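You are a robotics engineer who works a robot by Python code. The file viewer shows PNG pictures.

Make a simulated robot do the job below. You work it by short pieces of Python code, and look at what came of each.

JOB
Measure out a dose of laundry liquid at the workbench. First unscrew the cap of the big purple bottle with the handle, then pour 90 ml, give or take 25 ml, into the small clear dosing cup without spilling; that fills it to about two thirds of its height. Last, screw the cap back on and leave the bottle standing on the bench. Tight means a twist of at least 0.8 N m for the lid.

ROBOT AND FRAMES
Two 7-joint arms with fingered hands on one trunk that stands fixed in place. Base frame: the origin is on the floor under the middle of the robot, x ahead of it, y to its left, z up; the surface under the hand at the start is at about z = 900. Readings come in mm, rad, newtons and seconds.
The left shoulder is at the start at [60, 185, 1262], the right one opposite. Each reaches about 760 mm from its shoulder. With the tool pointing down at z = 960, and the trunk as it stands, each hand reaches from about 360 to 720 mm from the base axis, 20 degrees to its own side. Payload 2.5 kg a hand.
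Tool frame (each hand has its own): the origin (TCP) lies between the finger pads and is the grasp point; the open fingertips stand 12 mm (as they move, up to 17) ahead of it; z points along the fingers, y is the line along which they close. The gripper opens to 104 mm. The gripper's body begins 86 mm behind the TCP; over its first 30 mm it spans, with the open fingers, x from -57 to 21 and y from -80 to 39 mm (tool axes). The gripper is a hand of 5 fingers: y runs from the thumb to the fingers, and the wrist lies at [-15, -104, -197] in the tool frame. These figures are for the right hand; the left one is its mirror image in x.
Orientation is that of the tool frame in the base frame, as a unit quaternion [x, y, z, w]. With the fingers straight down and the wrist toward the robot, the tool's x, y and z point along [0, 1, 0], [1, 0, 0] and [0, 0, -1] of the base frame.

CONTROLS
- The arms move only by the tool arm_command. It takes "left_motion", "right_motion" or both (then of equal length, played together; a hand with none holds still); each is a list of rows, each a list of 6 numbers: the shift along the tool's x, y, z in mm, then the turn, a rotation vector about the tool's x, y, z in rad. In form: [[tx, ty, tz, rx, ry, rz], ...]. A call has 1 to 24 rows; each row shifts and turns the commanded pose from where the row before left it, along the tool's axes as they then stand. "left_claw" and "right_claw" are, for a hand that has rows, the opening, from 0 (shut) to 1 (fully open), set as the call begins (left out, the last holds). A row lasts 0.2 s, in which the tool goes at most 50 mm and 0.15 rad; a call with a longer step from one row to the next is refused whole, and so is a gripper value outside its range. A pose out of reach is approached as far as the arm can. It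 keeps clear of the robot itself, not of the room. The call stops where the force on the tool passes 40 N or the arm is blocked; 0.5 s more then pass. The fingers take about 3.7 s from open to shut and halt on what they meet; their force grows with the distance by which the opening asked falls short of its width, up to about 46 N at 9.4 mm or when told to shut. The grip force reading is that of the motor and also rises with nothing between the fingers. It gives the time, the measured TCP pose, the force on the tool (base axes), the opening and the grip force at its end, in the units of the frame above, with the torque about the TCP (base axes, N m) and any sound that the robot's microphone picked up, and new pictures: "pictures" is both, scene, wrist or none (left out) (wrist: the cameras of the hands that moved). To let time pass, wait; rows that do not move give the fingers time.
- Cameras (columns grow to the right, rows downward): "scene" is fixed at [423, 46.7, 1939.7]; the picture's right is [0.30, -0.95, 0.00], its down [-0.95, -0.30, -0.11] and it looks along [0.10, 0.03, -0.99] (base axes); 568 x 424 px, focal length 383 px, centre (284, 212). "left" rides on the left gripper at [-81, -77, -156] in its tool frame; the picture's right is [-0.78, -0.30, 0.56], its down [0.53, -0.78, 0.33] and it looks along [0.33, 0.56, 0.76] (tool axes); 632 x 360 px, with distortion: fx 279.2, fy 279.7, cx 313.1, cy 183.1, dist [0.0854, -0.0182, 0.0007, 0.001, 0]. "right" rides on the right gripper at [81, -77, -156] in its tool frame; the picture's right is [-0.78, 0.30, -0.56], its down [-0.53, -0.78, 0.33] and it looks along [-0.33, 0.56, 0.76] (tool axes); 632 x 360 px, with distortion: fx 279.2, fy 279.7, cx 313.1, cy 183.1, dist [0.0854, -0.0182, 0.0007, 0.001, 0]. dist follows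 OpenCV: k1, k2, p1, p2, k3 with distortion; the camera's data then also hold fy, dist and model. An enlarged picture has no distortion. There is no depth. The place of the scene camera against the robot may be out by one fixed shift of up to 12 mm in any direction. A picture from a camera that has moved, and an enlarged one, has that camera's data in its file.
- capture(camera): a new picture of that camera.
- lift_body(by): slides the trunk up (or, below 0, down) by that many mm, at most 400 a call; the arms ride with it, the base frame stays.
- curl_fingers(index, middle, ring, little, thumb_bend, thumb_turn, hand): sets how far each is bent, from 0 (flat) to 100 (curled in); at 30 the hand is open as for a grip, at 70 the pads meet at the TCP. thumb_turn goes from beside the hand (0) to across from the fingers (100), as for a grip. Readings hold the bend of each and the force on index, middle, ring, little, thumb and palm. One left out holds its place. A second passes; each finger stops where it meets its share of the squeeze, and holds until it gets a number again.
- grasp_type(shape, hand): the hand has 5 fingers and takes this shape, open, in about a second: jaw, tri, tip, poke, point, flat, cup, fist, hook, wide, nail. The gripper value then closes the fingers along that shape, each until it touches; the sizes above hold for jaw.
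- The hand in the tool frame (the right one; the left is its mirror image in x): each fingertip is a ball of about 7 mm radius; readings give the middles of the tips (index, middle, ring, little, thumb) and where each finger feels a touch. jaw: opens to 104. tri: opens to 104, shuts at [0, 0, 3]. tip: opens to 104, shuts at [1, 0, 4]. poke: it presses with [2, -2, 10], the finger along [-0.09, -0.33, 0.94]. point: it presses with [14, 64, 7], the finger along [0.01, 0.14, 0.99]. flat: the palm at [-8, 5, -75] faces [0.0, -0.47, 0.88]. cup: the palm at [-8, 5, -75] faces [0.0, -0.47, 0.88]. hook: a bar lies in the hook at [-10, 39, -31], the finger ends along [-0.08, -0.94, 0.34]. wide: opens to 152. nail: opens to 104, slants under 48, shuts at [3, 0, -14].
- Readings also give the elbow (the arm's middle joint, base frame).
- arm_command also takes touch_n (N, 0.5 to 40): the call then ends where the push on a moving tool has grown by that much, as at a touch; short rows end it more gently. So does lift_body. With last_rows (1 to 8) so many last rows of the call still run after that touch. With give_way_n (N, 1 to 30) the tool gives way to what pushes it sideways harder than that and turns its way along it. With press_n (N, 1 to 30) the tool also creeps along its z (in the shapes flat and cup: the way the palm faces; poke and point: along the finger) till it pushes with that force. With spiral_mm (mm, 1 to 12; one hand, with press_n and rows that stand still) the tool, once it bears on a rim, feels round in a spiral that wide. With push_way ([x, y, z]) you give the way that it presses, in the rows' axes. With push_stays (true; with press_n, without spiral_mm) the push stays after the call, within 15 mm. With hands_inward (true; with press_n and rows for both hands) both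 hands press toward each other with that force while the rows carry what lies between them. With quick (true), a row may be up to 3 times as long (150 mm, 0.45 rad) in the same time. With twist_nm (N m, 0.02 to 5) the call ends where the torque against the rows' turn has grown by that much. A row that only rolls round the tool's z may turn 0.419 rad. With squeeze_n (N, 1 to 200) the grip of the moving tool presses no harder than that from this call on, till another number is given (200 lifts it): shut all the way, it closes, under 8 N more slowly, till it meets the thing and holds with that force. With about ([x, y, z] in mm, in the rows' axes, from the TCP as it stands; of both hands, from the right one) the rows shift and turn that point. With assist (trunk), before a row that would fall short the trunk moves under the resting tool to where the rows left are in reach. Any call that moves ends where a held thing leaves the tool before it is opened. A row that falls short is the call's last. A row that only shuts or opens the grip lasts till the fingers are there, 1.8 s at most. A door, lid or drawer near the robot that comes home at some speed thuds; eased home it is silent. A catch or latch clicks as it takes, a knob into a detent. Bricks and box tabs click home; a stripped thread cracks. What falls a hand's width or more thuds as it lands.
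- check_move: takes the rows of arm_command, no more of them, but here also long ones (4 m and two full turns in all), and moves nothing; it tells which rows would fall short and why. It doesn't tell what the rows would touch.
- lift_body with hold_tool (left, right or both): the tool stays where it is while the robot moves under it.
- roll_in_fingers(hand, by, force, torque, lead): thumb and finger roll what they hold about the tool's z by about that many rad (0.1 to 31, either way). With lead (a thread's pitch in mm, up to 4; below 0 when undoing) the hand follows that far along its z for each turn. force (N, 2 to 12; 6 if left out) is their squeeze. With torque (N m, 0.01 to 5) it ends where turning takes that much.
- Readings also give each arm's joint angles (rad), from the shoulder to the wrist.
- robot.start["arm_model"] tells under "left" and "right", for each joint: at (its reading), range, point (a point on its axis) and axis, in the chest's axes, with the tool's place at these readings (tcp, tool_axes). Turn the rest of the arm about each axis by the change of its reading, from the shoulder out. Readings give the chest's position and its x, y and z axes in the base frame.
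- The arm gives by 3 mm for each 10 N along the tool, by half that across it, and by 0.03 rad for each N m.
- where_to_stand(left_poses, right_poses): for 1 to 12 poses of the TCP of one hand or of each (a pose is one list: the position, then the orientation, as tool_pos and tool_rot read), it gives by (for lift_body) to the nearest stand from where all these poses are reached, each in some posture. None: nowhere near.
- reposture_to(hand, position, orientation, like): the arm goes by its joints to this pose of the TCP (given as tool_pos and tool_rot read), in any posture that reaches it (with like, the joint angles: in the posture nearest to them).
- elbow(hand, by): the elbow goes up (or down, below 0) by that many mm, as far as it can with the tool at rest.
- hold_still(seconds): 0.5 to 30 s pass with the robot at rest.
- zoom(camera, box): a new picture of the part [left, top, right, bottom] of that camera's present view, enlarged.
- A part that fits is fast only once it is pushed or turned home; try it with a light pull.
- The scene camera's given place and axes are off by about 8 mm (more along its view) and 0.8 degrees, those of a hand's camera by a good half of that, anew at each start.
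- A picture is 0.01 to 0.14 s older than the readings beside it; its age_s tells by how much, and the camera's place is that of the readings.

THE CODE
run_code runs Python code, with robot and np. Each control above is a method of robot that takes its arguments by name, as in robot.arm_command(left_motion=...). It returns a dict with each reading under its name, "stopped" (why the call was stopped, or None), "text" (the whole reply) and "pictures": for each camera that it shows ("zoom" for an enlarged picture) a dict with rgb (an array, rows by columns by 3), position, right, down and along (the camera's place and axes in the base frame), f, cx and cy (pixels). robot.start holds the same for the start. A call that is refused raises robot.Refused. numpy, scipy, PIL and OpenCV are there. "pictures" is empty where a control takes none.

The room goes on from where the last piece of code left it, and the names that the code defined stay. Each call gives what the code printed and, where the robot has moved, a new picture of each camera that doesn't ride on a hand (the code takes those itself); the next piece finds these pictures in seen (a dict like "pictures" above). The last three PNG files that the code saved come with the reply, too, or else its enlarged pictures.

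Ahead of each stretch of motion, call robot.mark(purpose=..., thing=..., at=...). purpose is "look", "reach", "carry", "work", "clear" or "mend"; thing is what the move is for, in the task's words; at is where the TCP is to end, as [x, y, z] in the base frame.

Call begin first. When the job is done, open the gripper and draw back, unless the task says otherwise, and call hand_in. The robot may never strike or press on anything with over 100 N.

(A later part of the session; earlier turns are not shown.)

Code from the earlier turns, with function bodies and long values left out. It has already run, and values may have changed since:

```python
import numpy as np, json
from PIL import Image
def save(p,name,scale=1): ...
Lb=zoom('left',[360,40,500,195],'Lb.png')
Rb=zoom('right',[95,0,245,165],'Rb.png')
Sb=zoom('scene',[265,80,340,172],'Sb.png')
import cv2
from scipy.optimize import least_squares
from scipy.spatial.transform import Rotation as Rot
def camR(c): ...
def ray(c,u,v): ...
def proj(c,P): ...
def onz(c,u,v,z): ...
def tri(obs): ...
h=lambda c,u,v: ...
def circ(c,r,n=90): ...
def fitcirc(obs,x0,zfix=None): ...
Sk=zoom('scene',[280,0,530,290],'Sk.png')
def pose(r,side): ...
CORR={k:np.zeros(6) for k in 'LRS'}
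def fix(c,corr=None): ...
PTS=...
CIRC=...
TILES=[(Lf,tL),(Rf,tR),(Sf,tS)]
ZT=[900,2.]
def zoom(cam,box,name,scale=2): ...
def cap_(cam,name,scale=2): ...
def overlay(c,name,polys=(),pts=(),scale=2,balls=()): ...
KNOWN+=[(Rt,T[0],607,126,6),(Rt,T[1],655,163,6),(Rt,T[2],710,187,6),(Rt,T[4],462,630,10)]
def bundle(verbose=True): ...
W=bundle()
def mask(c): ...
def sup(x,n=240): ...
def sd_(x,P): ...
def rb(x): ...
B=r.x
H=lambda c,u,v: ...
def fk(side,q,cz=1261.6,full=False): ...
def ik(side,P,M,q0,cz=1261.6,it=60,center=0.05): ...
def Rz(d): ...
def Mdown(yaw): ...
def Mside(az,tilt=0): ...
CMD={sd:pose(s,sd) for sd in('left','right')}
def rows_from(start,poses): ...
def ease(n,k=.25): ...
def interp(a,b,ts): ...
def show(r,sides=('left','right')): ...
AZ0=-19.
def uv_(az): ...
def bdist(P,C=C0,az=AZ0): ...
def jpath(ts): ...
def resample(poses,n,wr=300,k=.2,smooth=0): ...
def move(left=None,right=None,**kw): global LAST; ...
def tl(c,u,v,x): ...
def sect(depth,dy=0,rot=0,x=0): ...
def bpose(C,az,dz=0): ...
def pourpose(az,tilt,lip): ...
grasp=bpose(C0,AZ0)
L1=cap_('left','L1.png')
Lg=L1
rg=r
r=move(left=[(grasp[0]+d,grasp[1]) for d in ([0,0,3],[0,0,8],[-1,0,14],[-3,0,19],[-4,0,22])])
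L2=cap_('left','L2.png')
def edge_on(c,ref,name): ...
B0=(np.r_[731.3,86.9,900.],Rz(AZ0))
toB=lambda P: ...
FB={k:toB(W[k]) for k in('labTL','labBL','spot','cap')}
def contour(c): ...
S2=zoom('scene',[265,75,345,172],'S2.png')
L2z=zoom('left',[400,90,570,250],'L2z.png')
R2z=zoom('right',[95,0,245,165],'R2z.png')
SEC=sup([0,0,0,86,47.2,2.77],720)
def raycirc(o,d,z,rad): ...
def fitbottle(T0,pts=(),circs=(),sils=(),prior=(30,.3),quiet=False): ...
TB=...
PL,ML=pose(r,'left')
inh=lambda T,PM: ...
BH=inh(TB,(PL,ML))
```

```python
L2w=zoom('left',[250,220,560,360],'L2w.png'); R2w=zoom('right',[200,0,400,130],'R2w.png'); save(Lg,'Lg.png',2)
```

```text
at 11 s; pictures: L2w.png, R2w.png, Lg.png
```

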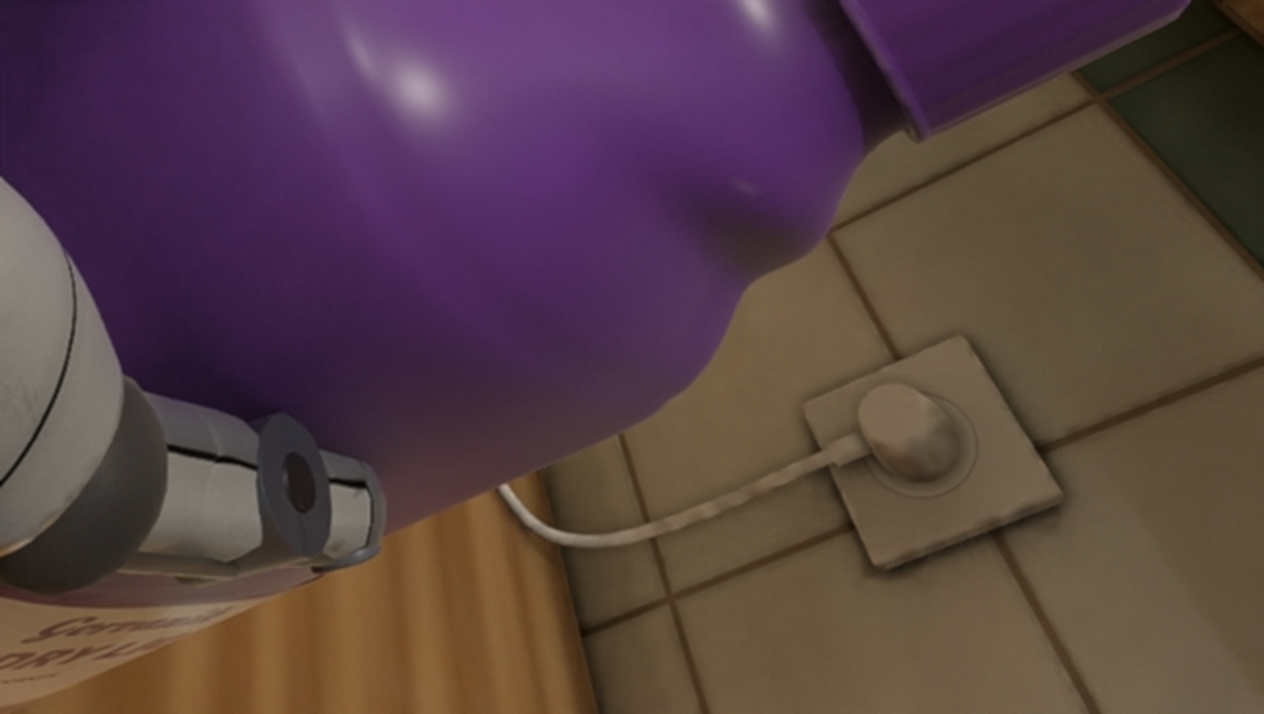

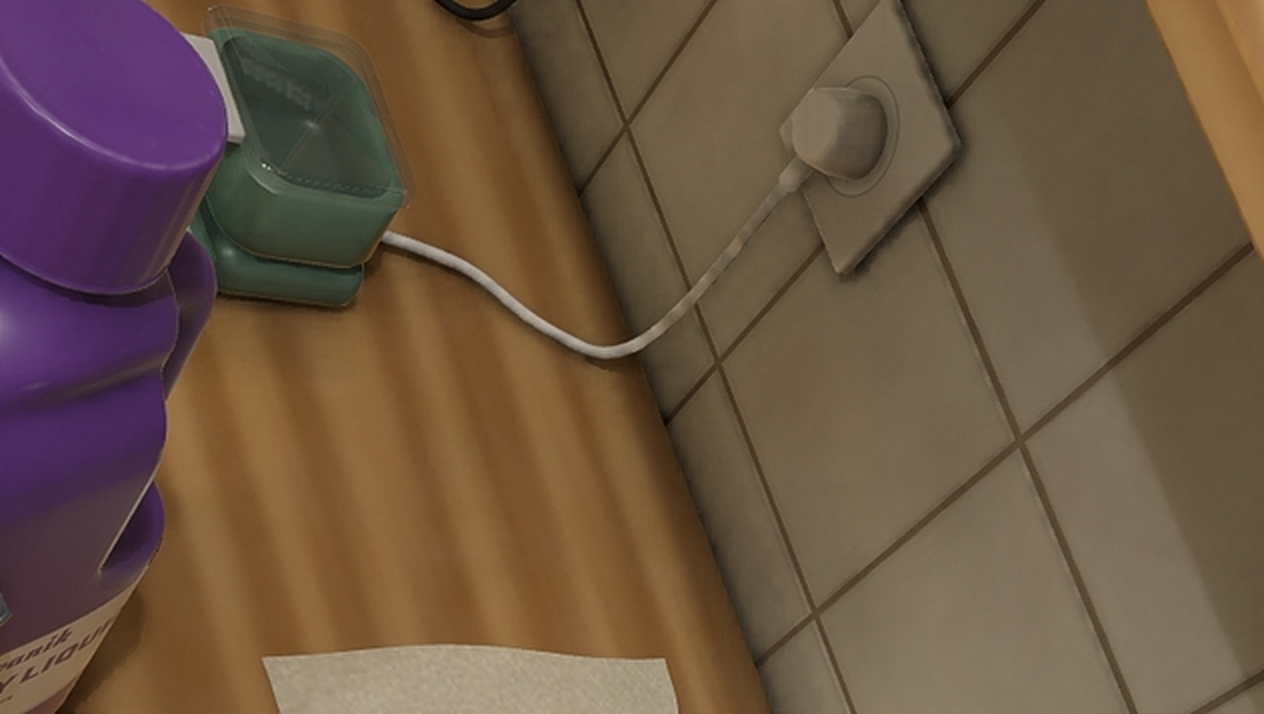

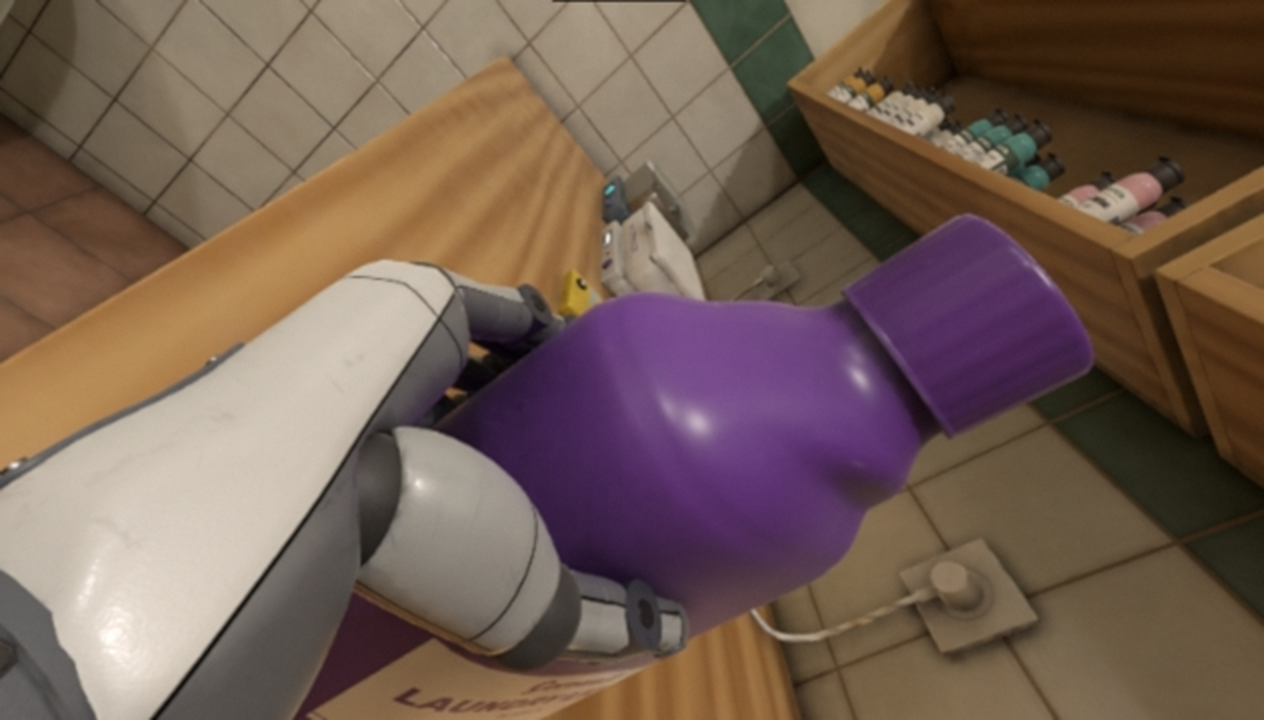

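```python
PTS['w1']=('f',[(L2w,671,598),(R2w,719,362),(Sk,693,40)])
PTS['w2']=('f',[(R2w,814,615),(Sk,774,170)])
PTS['sock']=('f',[(L2w,881,567),(R2w,843,273)])
PTS['thumbIP']=('f',[(L2w,299,481),(S2,573,649),(R2z,630,485)])
PTS['bcorner']=('t0',[(Lg,507,57),(L2,501,66)])
for n in('w1','w2','sock','thumbIP'): print(n,tri([H(*o) for o in PTS[n][1]]))
del PTS['bcorner']
CIRC['capbot']=([(Sb,[(590,373),(500,335),(680,337)]),(Rb,[(750,269),(660,232),(622,180),(800,252)]),(Lb,[(520,281),(600,253),(638,200),(480,265)]),(Lg,[(843,291),(949,436),(890,348),(920,390)])],[731,87,1145,29.4])
def bundle(verbose=True):
    names=list(PTS); cn=list(CIRC)
    x0=np.r_[CORR['L'],CORR['R'],CORR['S'],500,355,np.pi/4,200,900]
    for n in names: x0=np.r_[x0,tri([(fix(c),u/2,v/2) for c,u,v in PTS[n][1]])[0]]
    for n in cn: x0=np.r_[x0,W.get(n,CIRC[n][1])]
    def res(x):
        co={'L':x[:6],'R':x[6:12],'S':x[12:18]}; out=[]; cache={}
        def F(c):
            if id(c) not in cache: cache[id(c)]=fix(c,co)
            return cache[id(c)]
        for k,sp,sr in(('L',4,.005),('R',4,.005),('S',8,.009)):
            out+=list(co[k][:3]/sp)+list(co[k][3:]/sr)
        g0=x[18:20];a=x[20];w=x[21];zt=x[22]; E=np.array([[np.cos(a),np.sin(a)],[-np.sin(a),np.cos(a)]])
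        out+=[(w-200)/.3,(zt-ZT[0])/ZT[1]]
        for c,P,u,v,sg in KNOWN: out+=list((proj(F(c),P)[0]*2-[u,v])/sg)
        for c,t in TILES:
            for u,v in t:
                q=E@(onz(F(c),u/2,v/2,0)[:2]-g0)/w; out+=list((q-np.round(q))*w/1.5)
        i=23
        for n in names:
            P=x[i:i+3]; i+=3; kind,obs=PTS[n]
            if kind=='t': out.append((P[2]-zt-1)/1.)
            if kind=='t0': out.append((P[2]-zt)/.5)
            for c,u,v in obs: out+=list((proj(F(c),P)[0]*2-[u,v])/2.)
        for n in cn:
            C=x[i:i+4]; i+=4
            if n=='base': out.append((C[2]-zt-1)/1.)
            for c,pts in CIRC[n][0]:
                for u,v in pts:
                    o,d=ray(F(c),u/2,v/2); out.append(raycirc(o-C[:3],d,0,C[3])/.6)
        return np.array(out)
    f=least_squares(res,x0,x_scale='jac',loss='soft_l1',f_scale=2,max_nfev=12); x=f.x
    CORR.update({'L':x[:6],'R':x[6:12],'S':x[12:18]})
    sd=np.sqrt(np.diag(np.linalg.pinv(f.jac.T@f.jac)))
    out={}; i=23
    print('rms',np.sqrt(np.mean(f.fun**2)),'max',np.abs(f.fun).max(),CORR,x[18:23])
    for n in names: out[n]=x[i:i+3]; i+=3; verbose and print(n,out[n],sd[i-3:i])
    for n in cn: out[n]=x[i:i+4]; i+=4; print(n,out[n],sd[i-4:i])
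    return out
W=bundle(False)
f=least_squares(rb,B,loss='soft_l1'); B=f.x; print(B,np.degrees(B[2]))
B0=(np.r_[W['capbot'][:2],900.],Rz(np.degrees(B[2])))
FB={k:toB(W[k]) for k in('labTL','labBL','spot','cap','capbot')}; print(FB)
ZTOP=FB['cap'][2]; ZBOT=FB['capbot'][2]
TB=fitbottle(TB,pts=[(R2z,497,624,FB['labBL']),(R2z,526,196,FB['spot']),(S2,380,404,FB['spot'])],
  circs=[(S2,ZTOP,27.7,[(595,64),(475,175),(716,175),(595,285)]),(R2z,ZTOP,27.7,[(825,131),(740,98),(875,85)]),(L2z,ZBOT,29.4,[(365,277),(450,385),(530,520),(581,608)]),(S2,ZBOT,29.4,[(585,360)]),(R2z,ZBOT,29.4,[(785,230),(690,195)])],
  sils=[(S2,[(292,560),(771,365)]),(R2z,[(408,300),(385,450)]),(L2w,[(420,518),(620,435)])])
BH=inh(TB,(PL,ML)); print(BH)
```

```text
w1 (array([1161.729, -120.077,  947.744]), [3.4, 4.5, 1.8])
w2 (array([1059.717, -230.126,  942.099]), [3.2, 3.2])
sock (array([1145.163, -134.923, 1047.162]), [3.5, 3.5])
thumbIP (array([ 661.46 ,   60.235, 1079.164]), [2.4, 0.8, 2.3])
rms 0.6500099417847298 max 2.7085293217780304 {'L': array([ 7.041, -2.618,  0.33 , -0.003, -0.001, -0.004]), 'R': array([-5.093, -1.593, -6.61 ,  0.004,  0.003, -0.009]), 'S': array([  7.947,  11.442, -12.019,   0.002,  -0.002,   0.001])} [495.783 355.185   0.789 200.212 899.995]
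cap [ 728.954   88.895 1185.161   27.708] [1.54  0.599 1.203 0.202]
rim [455.955  17.527 970.585  31.813] [1.271 0.907 2.565 0.193]
base [455.785  17.182 900.781  25.772] [1.361 1.012 1.823 0.194]
capbot [ 728.417   88.737 1147.674   29.364] [1.466 0.613 0.769 0.491]
[729.002  88.751  -0.337  84.45   46.705   2.807] -19.29199165574816
{'labTL': array([-71.917, -32.295, 105.901]), 'labBL': array([-71.716, -32.726,  49.231]), 'spot': array([-50.849,  21.66 , 214.469]), 'cap': array([  0.455,   0.326, 285.161]), 'capbot': array([  0.   ,   0.   , 247.674])}
res [-0.2  0.9  0.2  0.2 -1.5 -0.8  1.6  0.2  0.6  0.4 -1.4  0.4  0.1  0.   0.6 -2.5  0.2  0.3 -0.3  0.1 -0.5 -1.5 -0.7  0.6 -0.3 -1.4 -2.7 -0.6  0. ]
bottle [719.366  93.616 915.738] up [ 0.057 -0.028  0.998] az -17.442220236282854
(array([157.433,   3.557,  29.717]), array([[ 0.058, -0.007, -0.998],
       [ 0.028,  1.   , -0.005],
       [ 0.998, -0.027,  0.058]]))
at 11 s; pictures: none, as the robot has not moved
```

```python
def hand_for(T,BH): M=T[1]@BH[1].T; return (T[0]-M@BH[0],M)
C1=np.array([582.,-25]); AZ1=-65
CMD['left']=pose(r,'left')
dn=hand_for((np.r_[C1,900],Rz(AZ1)),BH); print(dn)
ts=ease(11,.3); path=interp(CMD['left'],(dn[0]+[0,0,7],dn[1]),ts)
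path=[(P+[0,0,10*np.sin(np.pi*t)],M) for (P,M),t in zip(path,ts)]
t=robot.check_move(left_motion=rows_from(CMD['left'],path+[dn]))['text']; print(t)
if t.startswith('every'):
    robot.mark(purpose='carry',thing='big purple bottle',at=dn[0].tolist())
    r=move(left=path); show(r,['left'])
    if not r['stopped'] and r['left_force'][2]<-7:
        r=move(left=[(dn[0]+[0,0,d],dn[1]) for d in(5,3,1.5,0,-1.5,-3,-4.5,-6,-7.5)],touch_n=9); show(r,['left'])
S3=zoom('scene',[255,130,395,270],'S3.png'); L3=cap_('left','L3.png'); R3=cap_('right','R3.png'); edge_on(L3,L2,'L3.png')
```

```text
(array([ 564.071,    9.553, 1055.452]), array([[ 0.018,  0.918,  0.397],
       [-0.056,  0.397, -0.916],
       [-0.998, -0.005,  0.058]]))
every row is in reach
left fingertips at the last pose, as now bent (base frame): [[607.0, 24.0, 1061.0], [609.0, 24.0, 1044.0], [607.0, 27.0, 1028.0], [604.0, 40.0, 1011.0], [521.0, -12.0, 1056.0]]
left off by [-4.371  0.647  1.048] [-0.001 -0.004  0.005]
clock 13.6 stopped None {}
left [ 559.7   10.2 1063.5] x [ 0.022 -0.057 -0.998] y [ 0.916  0.402 -0.003] z [ 0.401 -0.914  0.061]
    {'force': [-0.3, 0.1, -11.5], 'moment': [0.38, 0.13, -0.03], 'finger_gap': 83.7, 'grasp_force': 46.2, 'shape': 'jaw', 'bend': [39.0, 38.0, 40.0, 39.0, 44.0, 97.0], 'finger forces': [22.1, 11.2, 5.6, 9.2, 46.1, 0.1], 'fingertips': [[-4.7, 46.9, 3.6], [12.2, 48.1, 4.5], [28.0, 48.0, 0.2], [44.6, 48.1, -14.0], [-0.9, -47.5, 3.0]], 'touch': [[-5.5, 44.1, 4.0], [13.0, 43.5, 4.7], [27.3, 41.7, 0.7], [44.8, 35.5, -29.5], [-1.1, -42.6, 2.2]], 'joint angles': [0.38, 0.44, -0.68, 1.6, 2.32, 0.1, -0.14], 'elbow': [168.6, 289.7, 1036.7], "joints allow a turn about the tool's z of": [1.4, -0.35]}
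clock 16.3 stopped stopped in row 9 (left hand): the force on the tool changed by as much as was asked; the commanded pose now lies on the row's line, as far along as the tool got {}
left [ 561.3    9.1 1053.6] x [ 0.026 -0.064 -0.998] y [ 0.917  0.4   -0.002] z [ 0.399 -0.914  0.069]
    {'force': [-1.6, -0.4, -3.7], 'moment': [0.26, 0.17, -0.03], 'finger_gap': 83.7, 'grasp_force': 46.3, 'shape': 'jaw', 'bend': [39.0, 38.0, 39.0, 39.0, 44.0, 99.0], 'finger forces': [22.2, 11.8, 6.3, 5.5, 46.8, 0.0], 'fingertips': [[-5.6, 46.9, 3.8], [11.2, 48.0, 4.5], [28.0, 48.0, 0.2], [42.6, 48.4, -14.2], [-0.6, -48.1, 2.9]], 'touch': [[-5.3, 42.7, 3.9], [12.2, 43.1, 3.5], [27.4, 42.8, -0.3], [44.1, 37.4, -29.5], [1.0, -43.3, 2.7]], 'joint angles': [0.34, 0.38, -0.6, 1.56, 2.26, 0.04, -0.15], 'elbow': [160.7, 275.1, 1028.0], "joints allow a turn about the tool's z of": [1.22, -0.52]}
at 16 s; pictures: scene, S3.png, R3.png, L3.png
```

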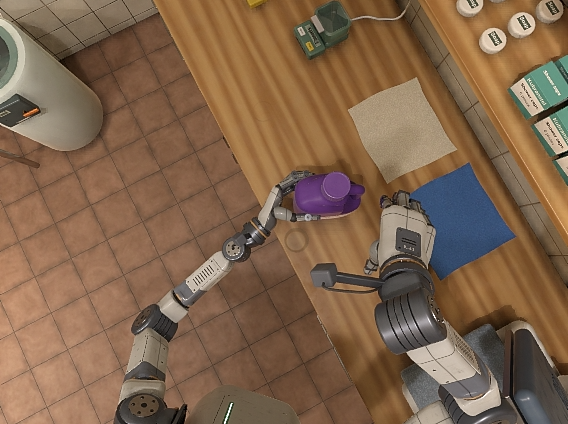

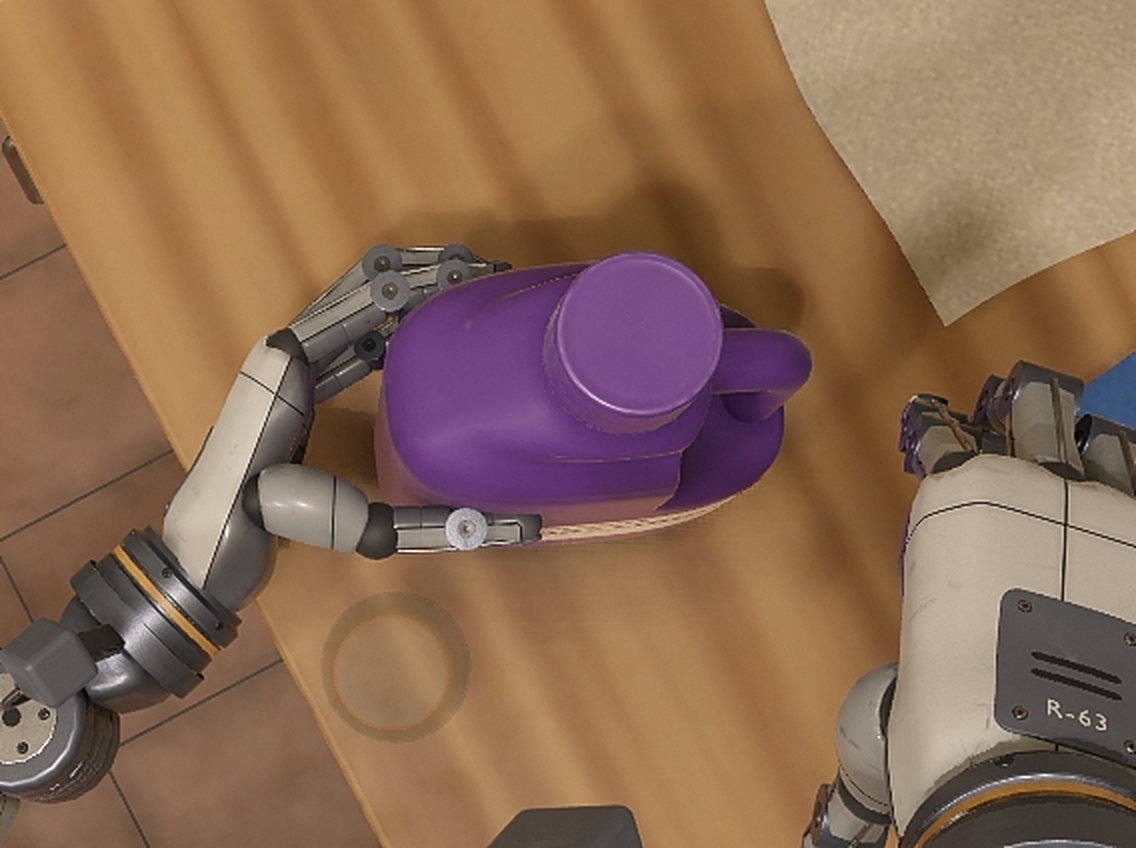

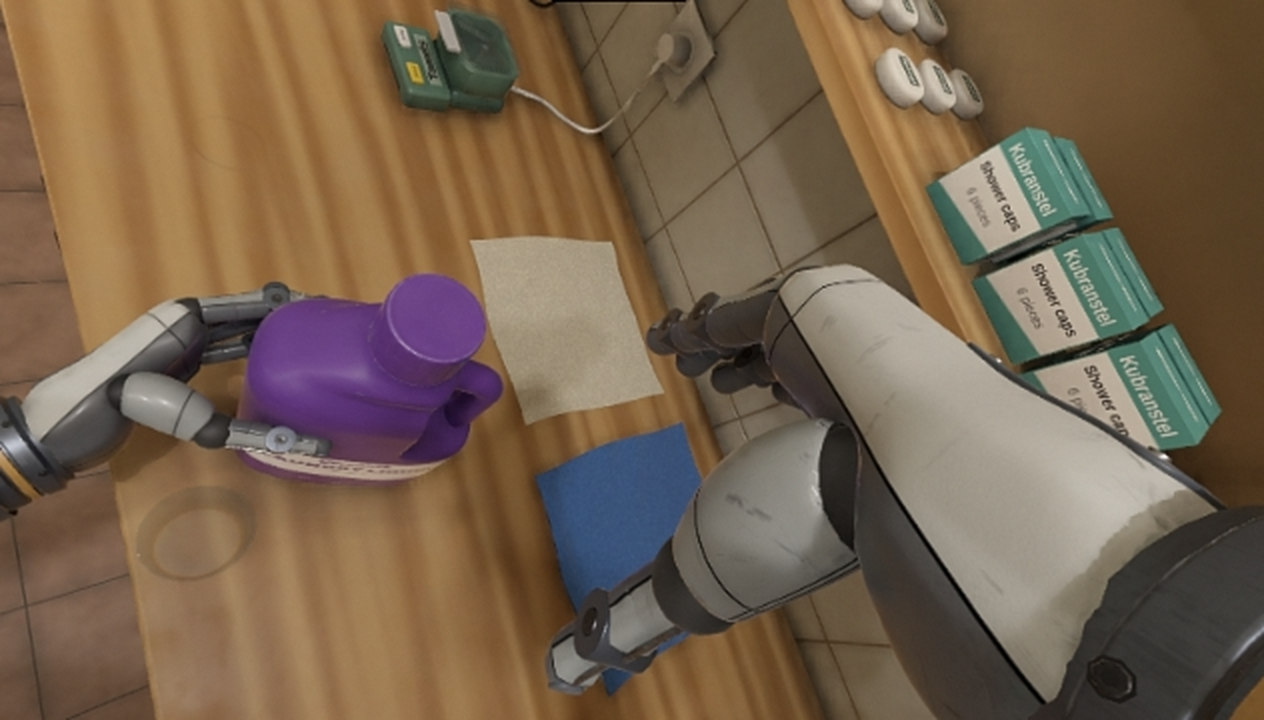

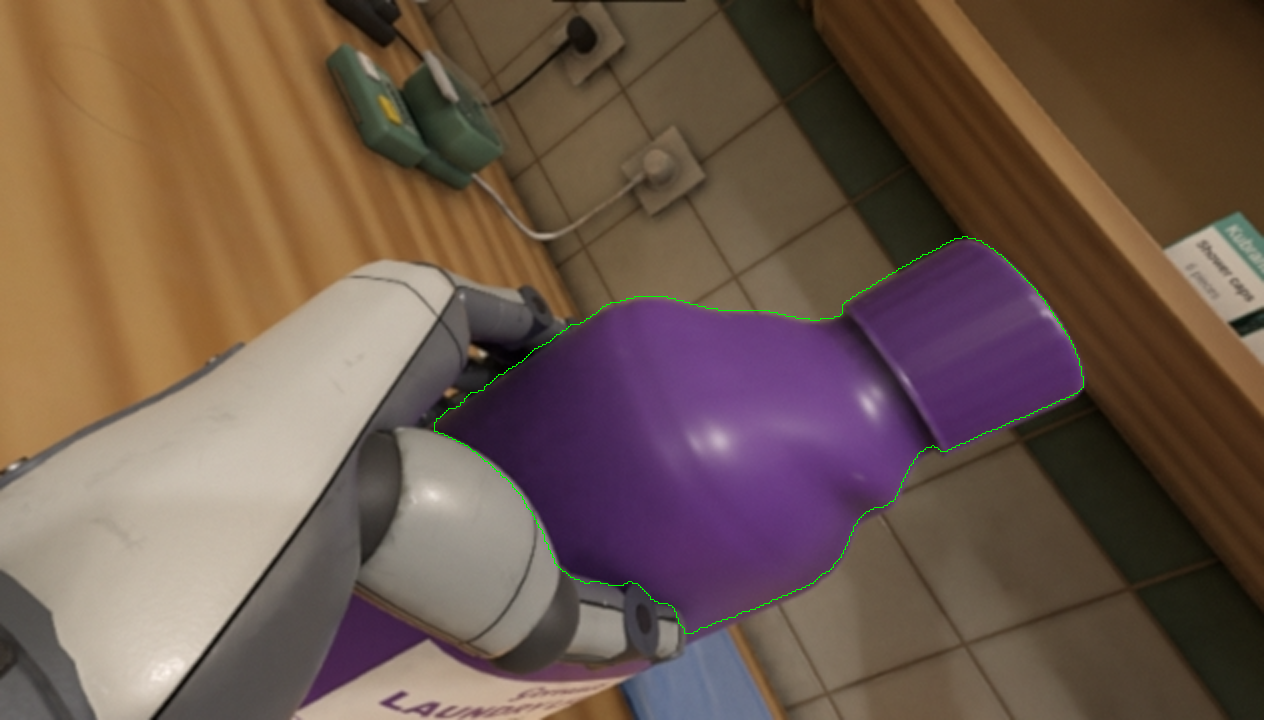

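```python
r3=r
S3z=zoom('scene',[312,168,360,208],'S3z.png'); R3z=zoom('right',[170,125,260,205],'R3z.png'); L3z=zoom('left',[400,90,570,250],'L3z.png')
```

```text
at 16 s; pictures: S3z.png, R3z.png, L3z.png
```

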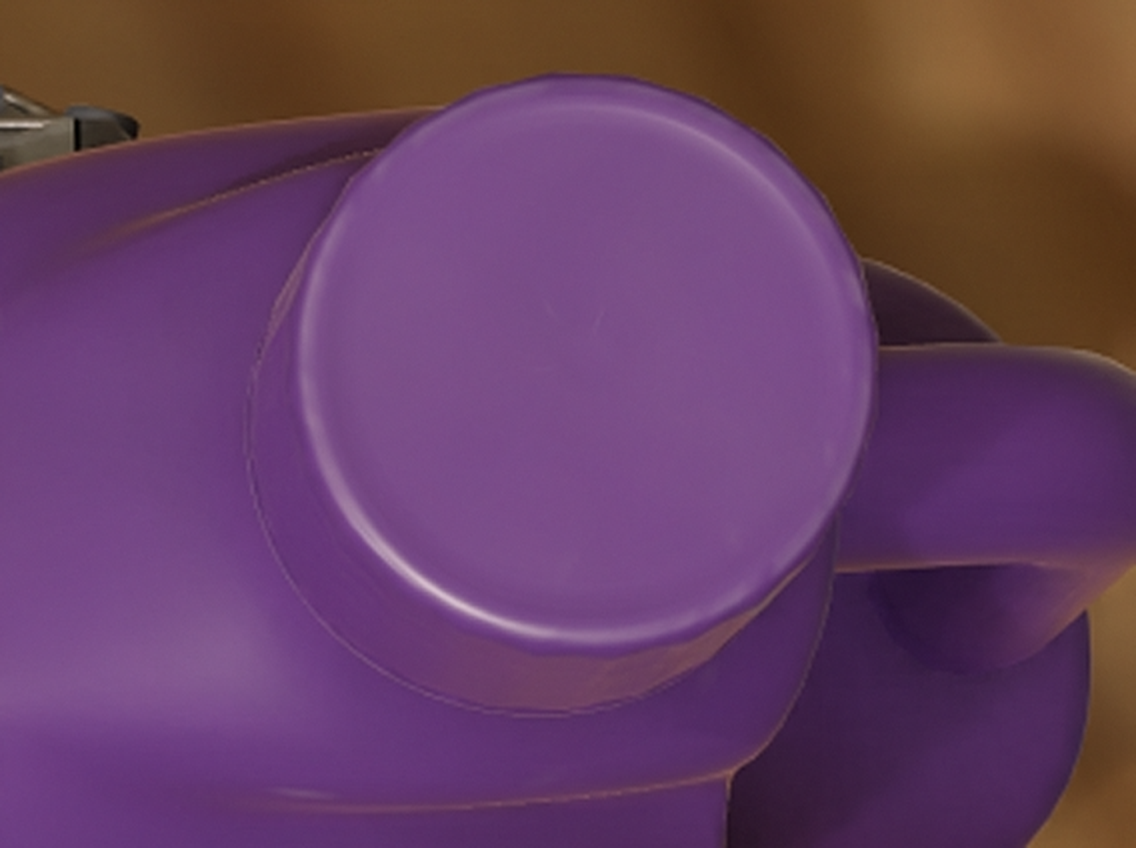

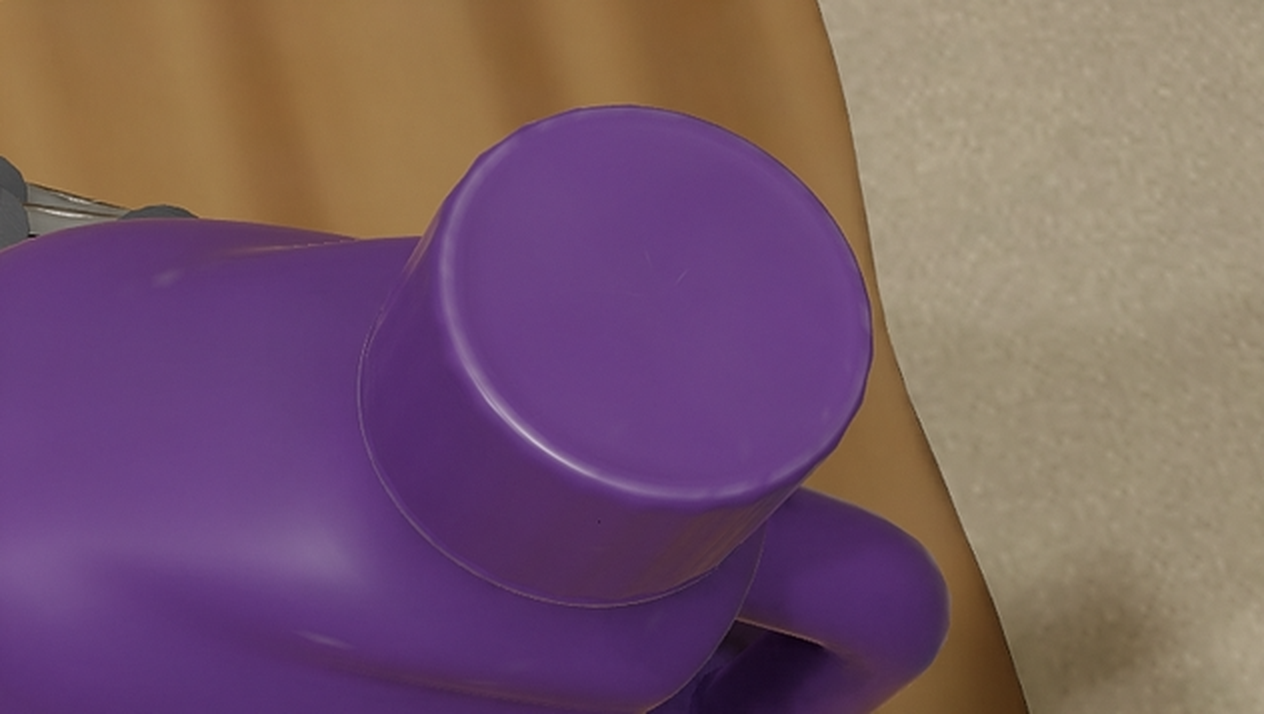

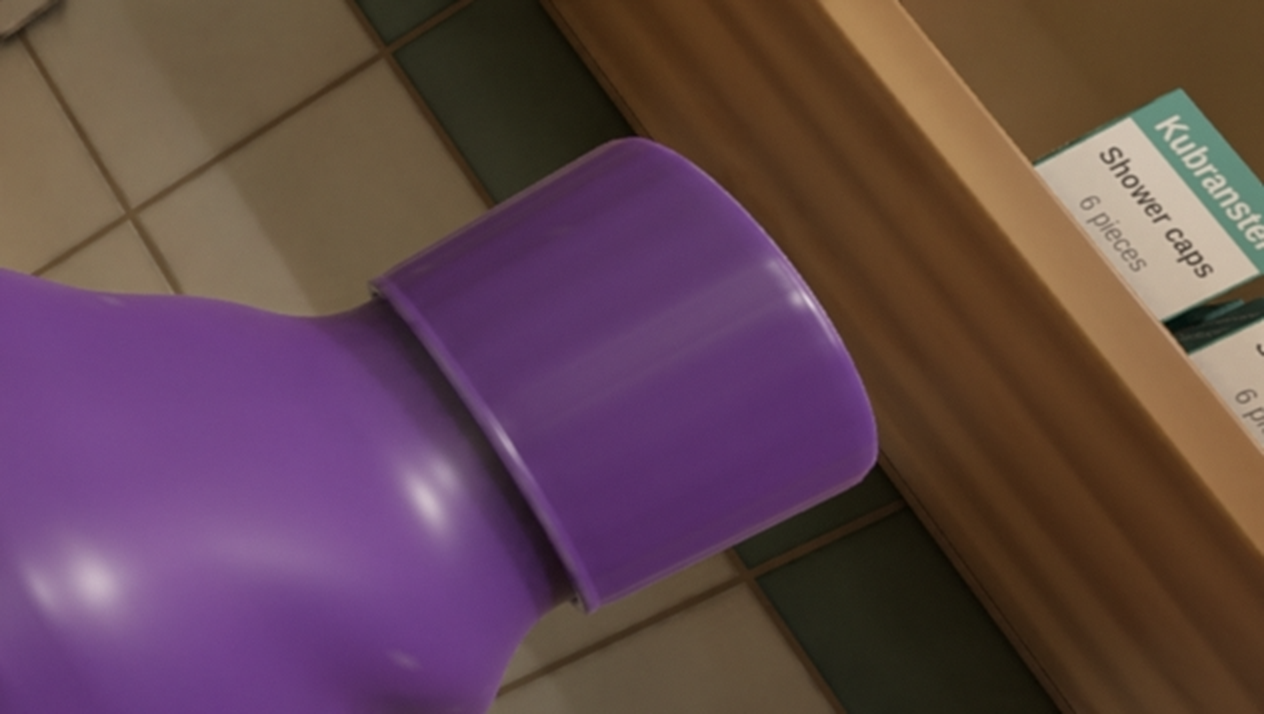

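```python
PTS['w3']=('f',[(L3z,130,212),(R2w,1019,440)])
PTS['w1'][1].append((L3,602,262)); PTS['print'][1].extend([(L3,389,109),(R3,415,72)])
CIRC['capbot3']=([(S3z,[(245,430),(310,605),(420,690),(550,717),(660,688)]),(R3z,[(358,390),(400,515),(500,587),(600,608),(700,582)]),(L3z,[(368,283),(585,613),(455,395),(530,515)])],[580,-25,1147,29.4])
CIRC['cap3']=([(S3z,[(590,72),(878,360),(790,157),(296,360),(590,648),(400,135)]),(R3z,[(625,104),(873,325),(800,175),(440,280),(690,503),(530,450),(520,130)])],[580,-25,1185,27.7])
W=bundle(False)
CAP=(W['cap3'][:2]+W['capbot3'][:2])/2
for c,l in CIRC['capbot3'][0][:2]: print(fitcirc([(fix(c),l)],[580,-25,1146,29],W['capbot3'][2]))
print([np.round(raycirc(ray(fix(L3z),u/2,v/2)[0]-W['capbot3'][:3],ray(fix(L3z),u/2,v/2)[1],0,W['capbot3'][3]),1) for u,v in CIRC['capbot3'][0][2][1]])
CMD['right']=pose(r,'right')
ys=(-40,-55,-60,-65,-70,-75,-80,-40,0,25,30,35,38,42,46)
print(list(enumerate(ys,1)),robot.check_move(right_motion=rows_from(CMD['right'],[(np.r_[CAP,1171.],Mdown(y)) for y in ys]))['text'])
```

```text
rms 0.9039382235198908 max 8.009349070518113 {'L': array([ 7.126, -2.685,  0.047, -0.003, -0.001, -0.005]), 'R': array([-5.282, -1.732, -6.749,  0.004,  0.003, -0.009]), 'S': array([  8.261,  11.591, -12.384,   0.002,  -0.002,   0.001])} [495.782 354.975   0.789 200.242 900.307]
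cap [ 728.939   88.809 1185.305   27.721] [1.454 0.542 1.137 0.201]
rim [455.908  17.413 971.291  31.782] [1.168 0.89  2.48  0.191]
base [455.774  17.023 901.152  25.77 ] [1.251 0.993 1.787 0.193]
capbot [ 728.197   88.67  1148.038   29.321] [1.392 0.562 0.731 0.487]
capbot3 [ 578.14   -24.339 1146.052   29.32 ] [1.229 0.653 0.784 0.639]
cap3 [ 577.686  -24.18  1185.919   27.83 ] [1.219 0.626 1.707 0.216]
(array([ 577.786,  -23.993, 1155.565,   29.058]), np.float64(0.1037162529561015))
(array([ 577.989,  -24.54 , 1146.   ,   29.112]), np.float64(0.16283352995912642))
[np.float64(-0.2), np.float64(0.4), np.float64(-0.0), np.float64(-0.1)]
[(1, -40), (2, -55), (3, -60), (4, -65), (5, -70), (6, -75), (7, -80), (8, -40), (9, 0), (10, 25), (11, 30), (12, 35), (13, 38), (14, 42), (15, 46)] right hand would fall short: row 5, 6, 7, 8, 14, 15 (row 5: joint 2 at its end (1 is at the shoulder); short by 1.0 mm and 0.087 rad; another posture of the arm reaches the last pose; with assist the robot looks for a place from which the rows are in reach)
right fingertips at the last pose, as now bent (base frame): [[613.0, 22.0, 1168.0], [626.0, 11.0, 1167.0], [638.0, -1.0, 1171.0], [647.0, -13.0, 1190.0], [536.0, -66.0, 1169.0]]
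at 16 s; pictures: scene
```

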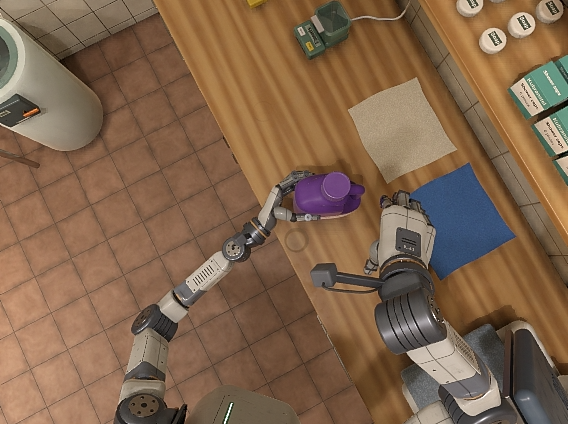

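```python
YA,YB=-57.,33.
XO=-1.5
def cpose(yaw,z,C=None,off=None):
    M=Mdown(yaw); C=CAP if C is None else C; off=[XO,0,0] if off is None else off
    return (np.r_[C,z]-M@np.array(off,float),M)
ZC=1171.
robot.mark(purpose='reach',thing='cap of the purple bottle',at=cpose(YA,ZC)[0].tolist())
r=robot.grasp_type(shape='tri',hand='right'); show(r,['right'])
CMD['right']=pose(r,'right')
a=CMD['right']; b=cpose(YA,ZC)
way=[a]+[(np.r_[(a[0]+(b[0]-a[0])*t)[:2],z],Mdown(YA*t)) for t,z in((.35,1305),(.7,1278),(.92,1248),(1,1215),(1,ZC))]
path=resample(way,14,wr=200,k=.3,smooth=1)
print(np.round([p_[0] for p_ in path]))
r=move(right=path,right_claw=.77); show(r)
R4=cap_('right','R4.png'); L4=cap_('left','L4.png')
capm=[circ([*CAP,1185.5],27.8,40),circ([*CAP,1146],29.3,40)]
PR,MR=pose(r,'right'); tb=[(PR+MR@k,7) for k in np.array(r['right_fingertips'])]
overlay(R4,'R4.png',capm,balls=tb); overlay(L4,'L4.png',capm,balls=tb)
```

```text
clock 17.2 stopped None {}
right [ 488.9 -102.7 1323.7] x [0. 1. 0.] y [1. 0. 0.] z [ 0.  0. -1.]
    {'force': [0.5, 0.8, 0.6], 'moment': [-0.01, -0.02, 0.0], 'finger_gap': 102.3, 'grasp_force': 0.1, 'shape': 'tri', 'bend': [31.0, 30.0, 92.0, 92.0, 30.0, 97.0], 'finger forces': [0.0, 0.1, 0.0, 0.0, 0.0, 0.1], 'fingertips': [[8.9, 58.0, 3.6], [-8.8, 58.3, 4.0], [-24.5, -7.6, -50.8], [-37.2, -9.3, -55.1], [-0.4, -58.9, 1.4]], 'joint angles': [1.94, 0.5, -1.11, 1.47, -1.85, 1.87, -2.26], 'elbow': [284.3, -299.6, 1360.8]}
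[[ 492. -100. 1322.]
 [ 498.  -95. 1318.]
 [ 506.  -88. 1314.]
 [ 516.  -79. 1308.]
 [ 526.  -70. 1300.]
 [ 537.  -61. 1291.]
 [ 547.  -52. 1282.]
 [ 557.  -43. 1270.]
 [ 566.  -35. 1256.]
 [ 573.  -28. 1237.]
 [ 578.  -25. 1215.]
 [ 579.  -23. 1195.]
 [ 579.  -23. 1180.]
 [ 579.  -23. 1171.]]
right off by [-1.471 -1.457 -1.5  ] [-0.002 -0.001 -0.   ]
clock 20.6 stopped None {}
left [ 561.6    9.2 1053.6] x [ 0.027 -0.062 -0.998] y [0.917 0.4   0.   ] z [ 0.399 -0.915  0.067]
    {'force': [-1.2, -0.8, -6.7], 'moment': [0.25, 0.1, -0.05], 'finger_gap': 82.8, 'grasp_force': 46.0, 'shape': 'jaw', 'bend': [39.0, 38.0, 39.0, 38.0, 44.0, 99.0], 'finger forces': [22.3, 11.8, 6.2, 4.4, 45.3, 0.1], 'fingertips': [[-5.6, 46.9, 3.8], [10.5, 47.8, 4.2], [27.5, 48.2, -0.4], [44.0, 49.1, -15.0], [0.3, -48.5, 3.8]], 'touch': [[-5.3, 42.9, 3.9], [10.5, 44.4, 3.5], [27.9, 42.6, 0.5], [43.6, 37.2, -29.9], [1.5, -44.5, 2.0]], 'joint angles': [0.34, 0.38, -0.6, 1.56, 2.26, 0.04, -0.15], 'elbow': [159.7, 276.0, 1026.9]}
right [ 577.7  -24.9 1169.5] x [ 0.839  0.545 -0.001] y [ 0.545 -0.839  0.002] z [ 0.001 -0.002 -1.   ]
    {'force': [-0.7, -0.1, -0.6], 'moment': [0.02, -0.02, -0.01], 'finger_gap': 81.2, 'grasp_force': 0.0, 'shape': 'tri', 'bend': [39.0, 39.0, 95.0, 96.0, 39.0, 98.0], 'finger forces': [0.0, 0.1, 0.1, 0.0, 0.1, 0.0], 'fingertips': [[9.2, 46.5, 3.4], [-8.3, 46.7, 4.2], [-25.1, -7.8, -54.5], [-36.1, -8.6, -61.2], [0.1, -47.3, 3.2]], 'joint angles': [1.85, -0.19, -1.7, 0.61, -1.92, 1.8, -1.47], 'elbow': [315.2, -113.2, 1332.3], "joints allow a turn about the tool's z of": [0.0, -1.57]}
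at 21 s; pictures: scene, R4.png, L4.png
```

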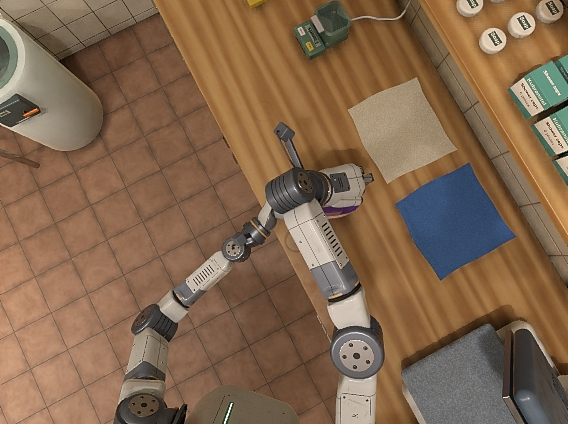

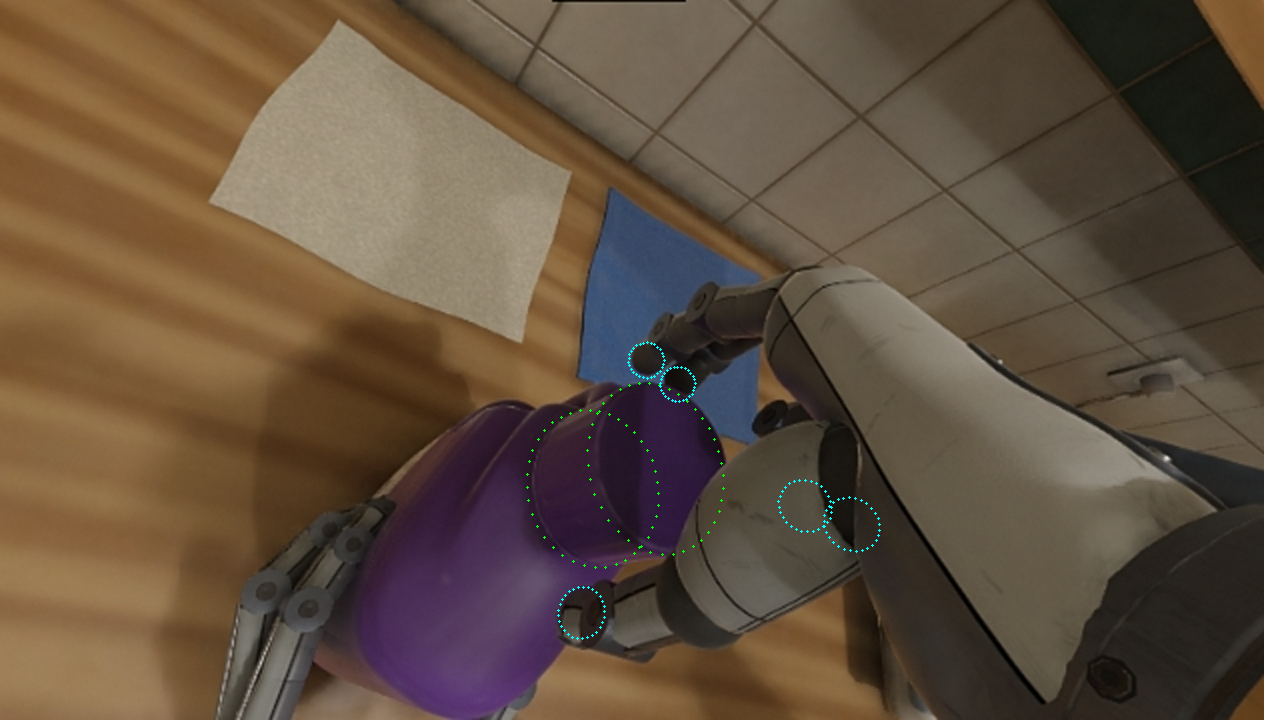

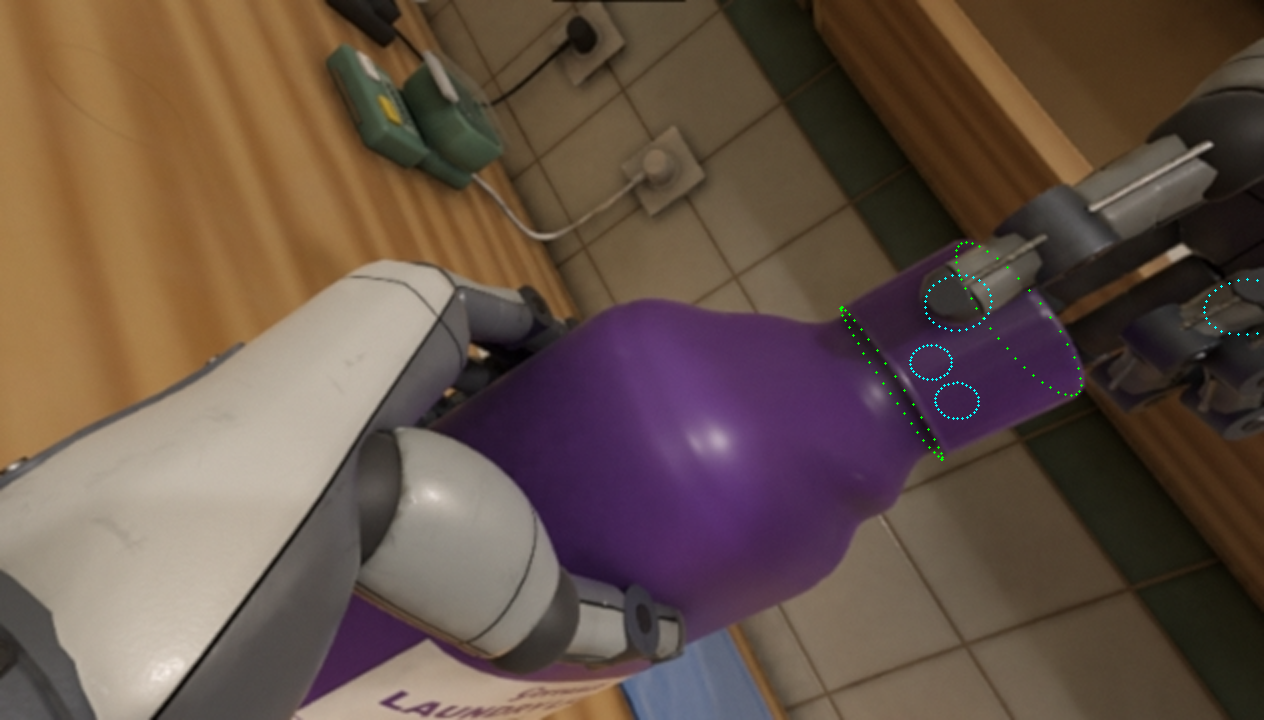

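```python
XO=0.
CMD['right']=pose(r,'right'); CMD['left']=pose(r,'left')
robot.mark(purpose='work',thing='unscrew the cap of the purple bottle',at=[*CAP.tolist(),1171])
g=cpose(YA,1170.); l=CMD['left']
r=move(right=[g]*4,left=[(l[0]-[0,0,d],l[1]) for d in(.7,1.4,2,2)],right_claw=0.0); show(r)
R5=zoom('right',[250,170,380,300],'R5.png')
```

```text
left off by [ 0.6 -0.5  1.5] [ 0.001 -0.001 -0.001]
right off by [-0.313  1.06   0.3  ] [-0.002 -0.001  0.004]
clock 22.0 stopped None {}
left [ 562.2    8.7 1053.1] x [ 0.028 -0.061 -0.998] y [0.917 0.399 0.001] z [ 0.398 -0.915  0.067]
    {'force': [2.2, -0.2, -0.8], 'moment': [0.33, -0.01, -0.01], 'finger_gap': 82.7, 'grasp_force': 45.7, 'shape': 'jaw', 'bend': [39.0, 38.0, 39.0, 38.0, 45.0, 98.0], 'finger forces': [23.9, 12.4, 6.7, 4.5, 44.9, 0.0], 'fingertips': [[-5.6, 46.9, 3.8], [10.8, 49.3, 4.0], [27.4, 47.7, 0.1], [43.5, 49.2, -14.2], [-0.3, -47.9, 2.8]], 'touch': [[-6.0, 43.1, 3.4], [10.8, 44.7, 4.0], [28.6, 42.9, 1.2], [43.8, 37.5, -29.6], [-0.4, -43.3, 1.9]], 'joint angles': [0.33, 0.37, -0.59, 1.55, 2.25, 0.02, -0.16], 'elbow': [158.5, 268.9, 1026.3], "joints allow a turn about the tool's z of": [1.22, -0.52]}
right [ 577.6  -23.2 1170.3] x [ 0.836  0.548 -0.001] y [ 0.548 -0.836  0.002] z [ 0.001 -0.002 -1.   ]
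    {'force': [0.5, -0.1, 0.2], 'moment': [-0.02, -0.01, -0.03], 'finger_gap': 54.5, 'grasp_force': 23.9, 'shape': 'tri', 'bend': [50.0, 48.0, 95.0, 96.0, 49.0, 100.0], 'finger forces': [1.1, 0.2, 0.0, 0.0, 1.0, 0.0], 'fingertips': [[8.9, 33.5, 4.5], [-9.6, 35.8, 3.9], [-25.1, -7.8, -54.5], [-36.1, -8.6, -61.2], [-0.2, -34.4, 3.1]], 'touch': [[5.7, 28.0, 3.6], None, None, None, [0.1, -28.4, 2.8]], 'joint angles': [1.84, -0.2, -1.7, 0.58, -1.92, 1.79, -1.48], 'elbow': [313.2, -111.8, 1331.8], "joints allow a turn about the tool's z of": [0.0, -1.57]}
at 22 s; pictures: scene, R5.png
```

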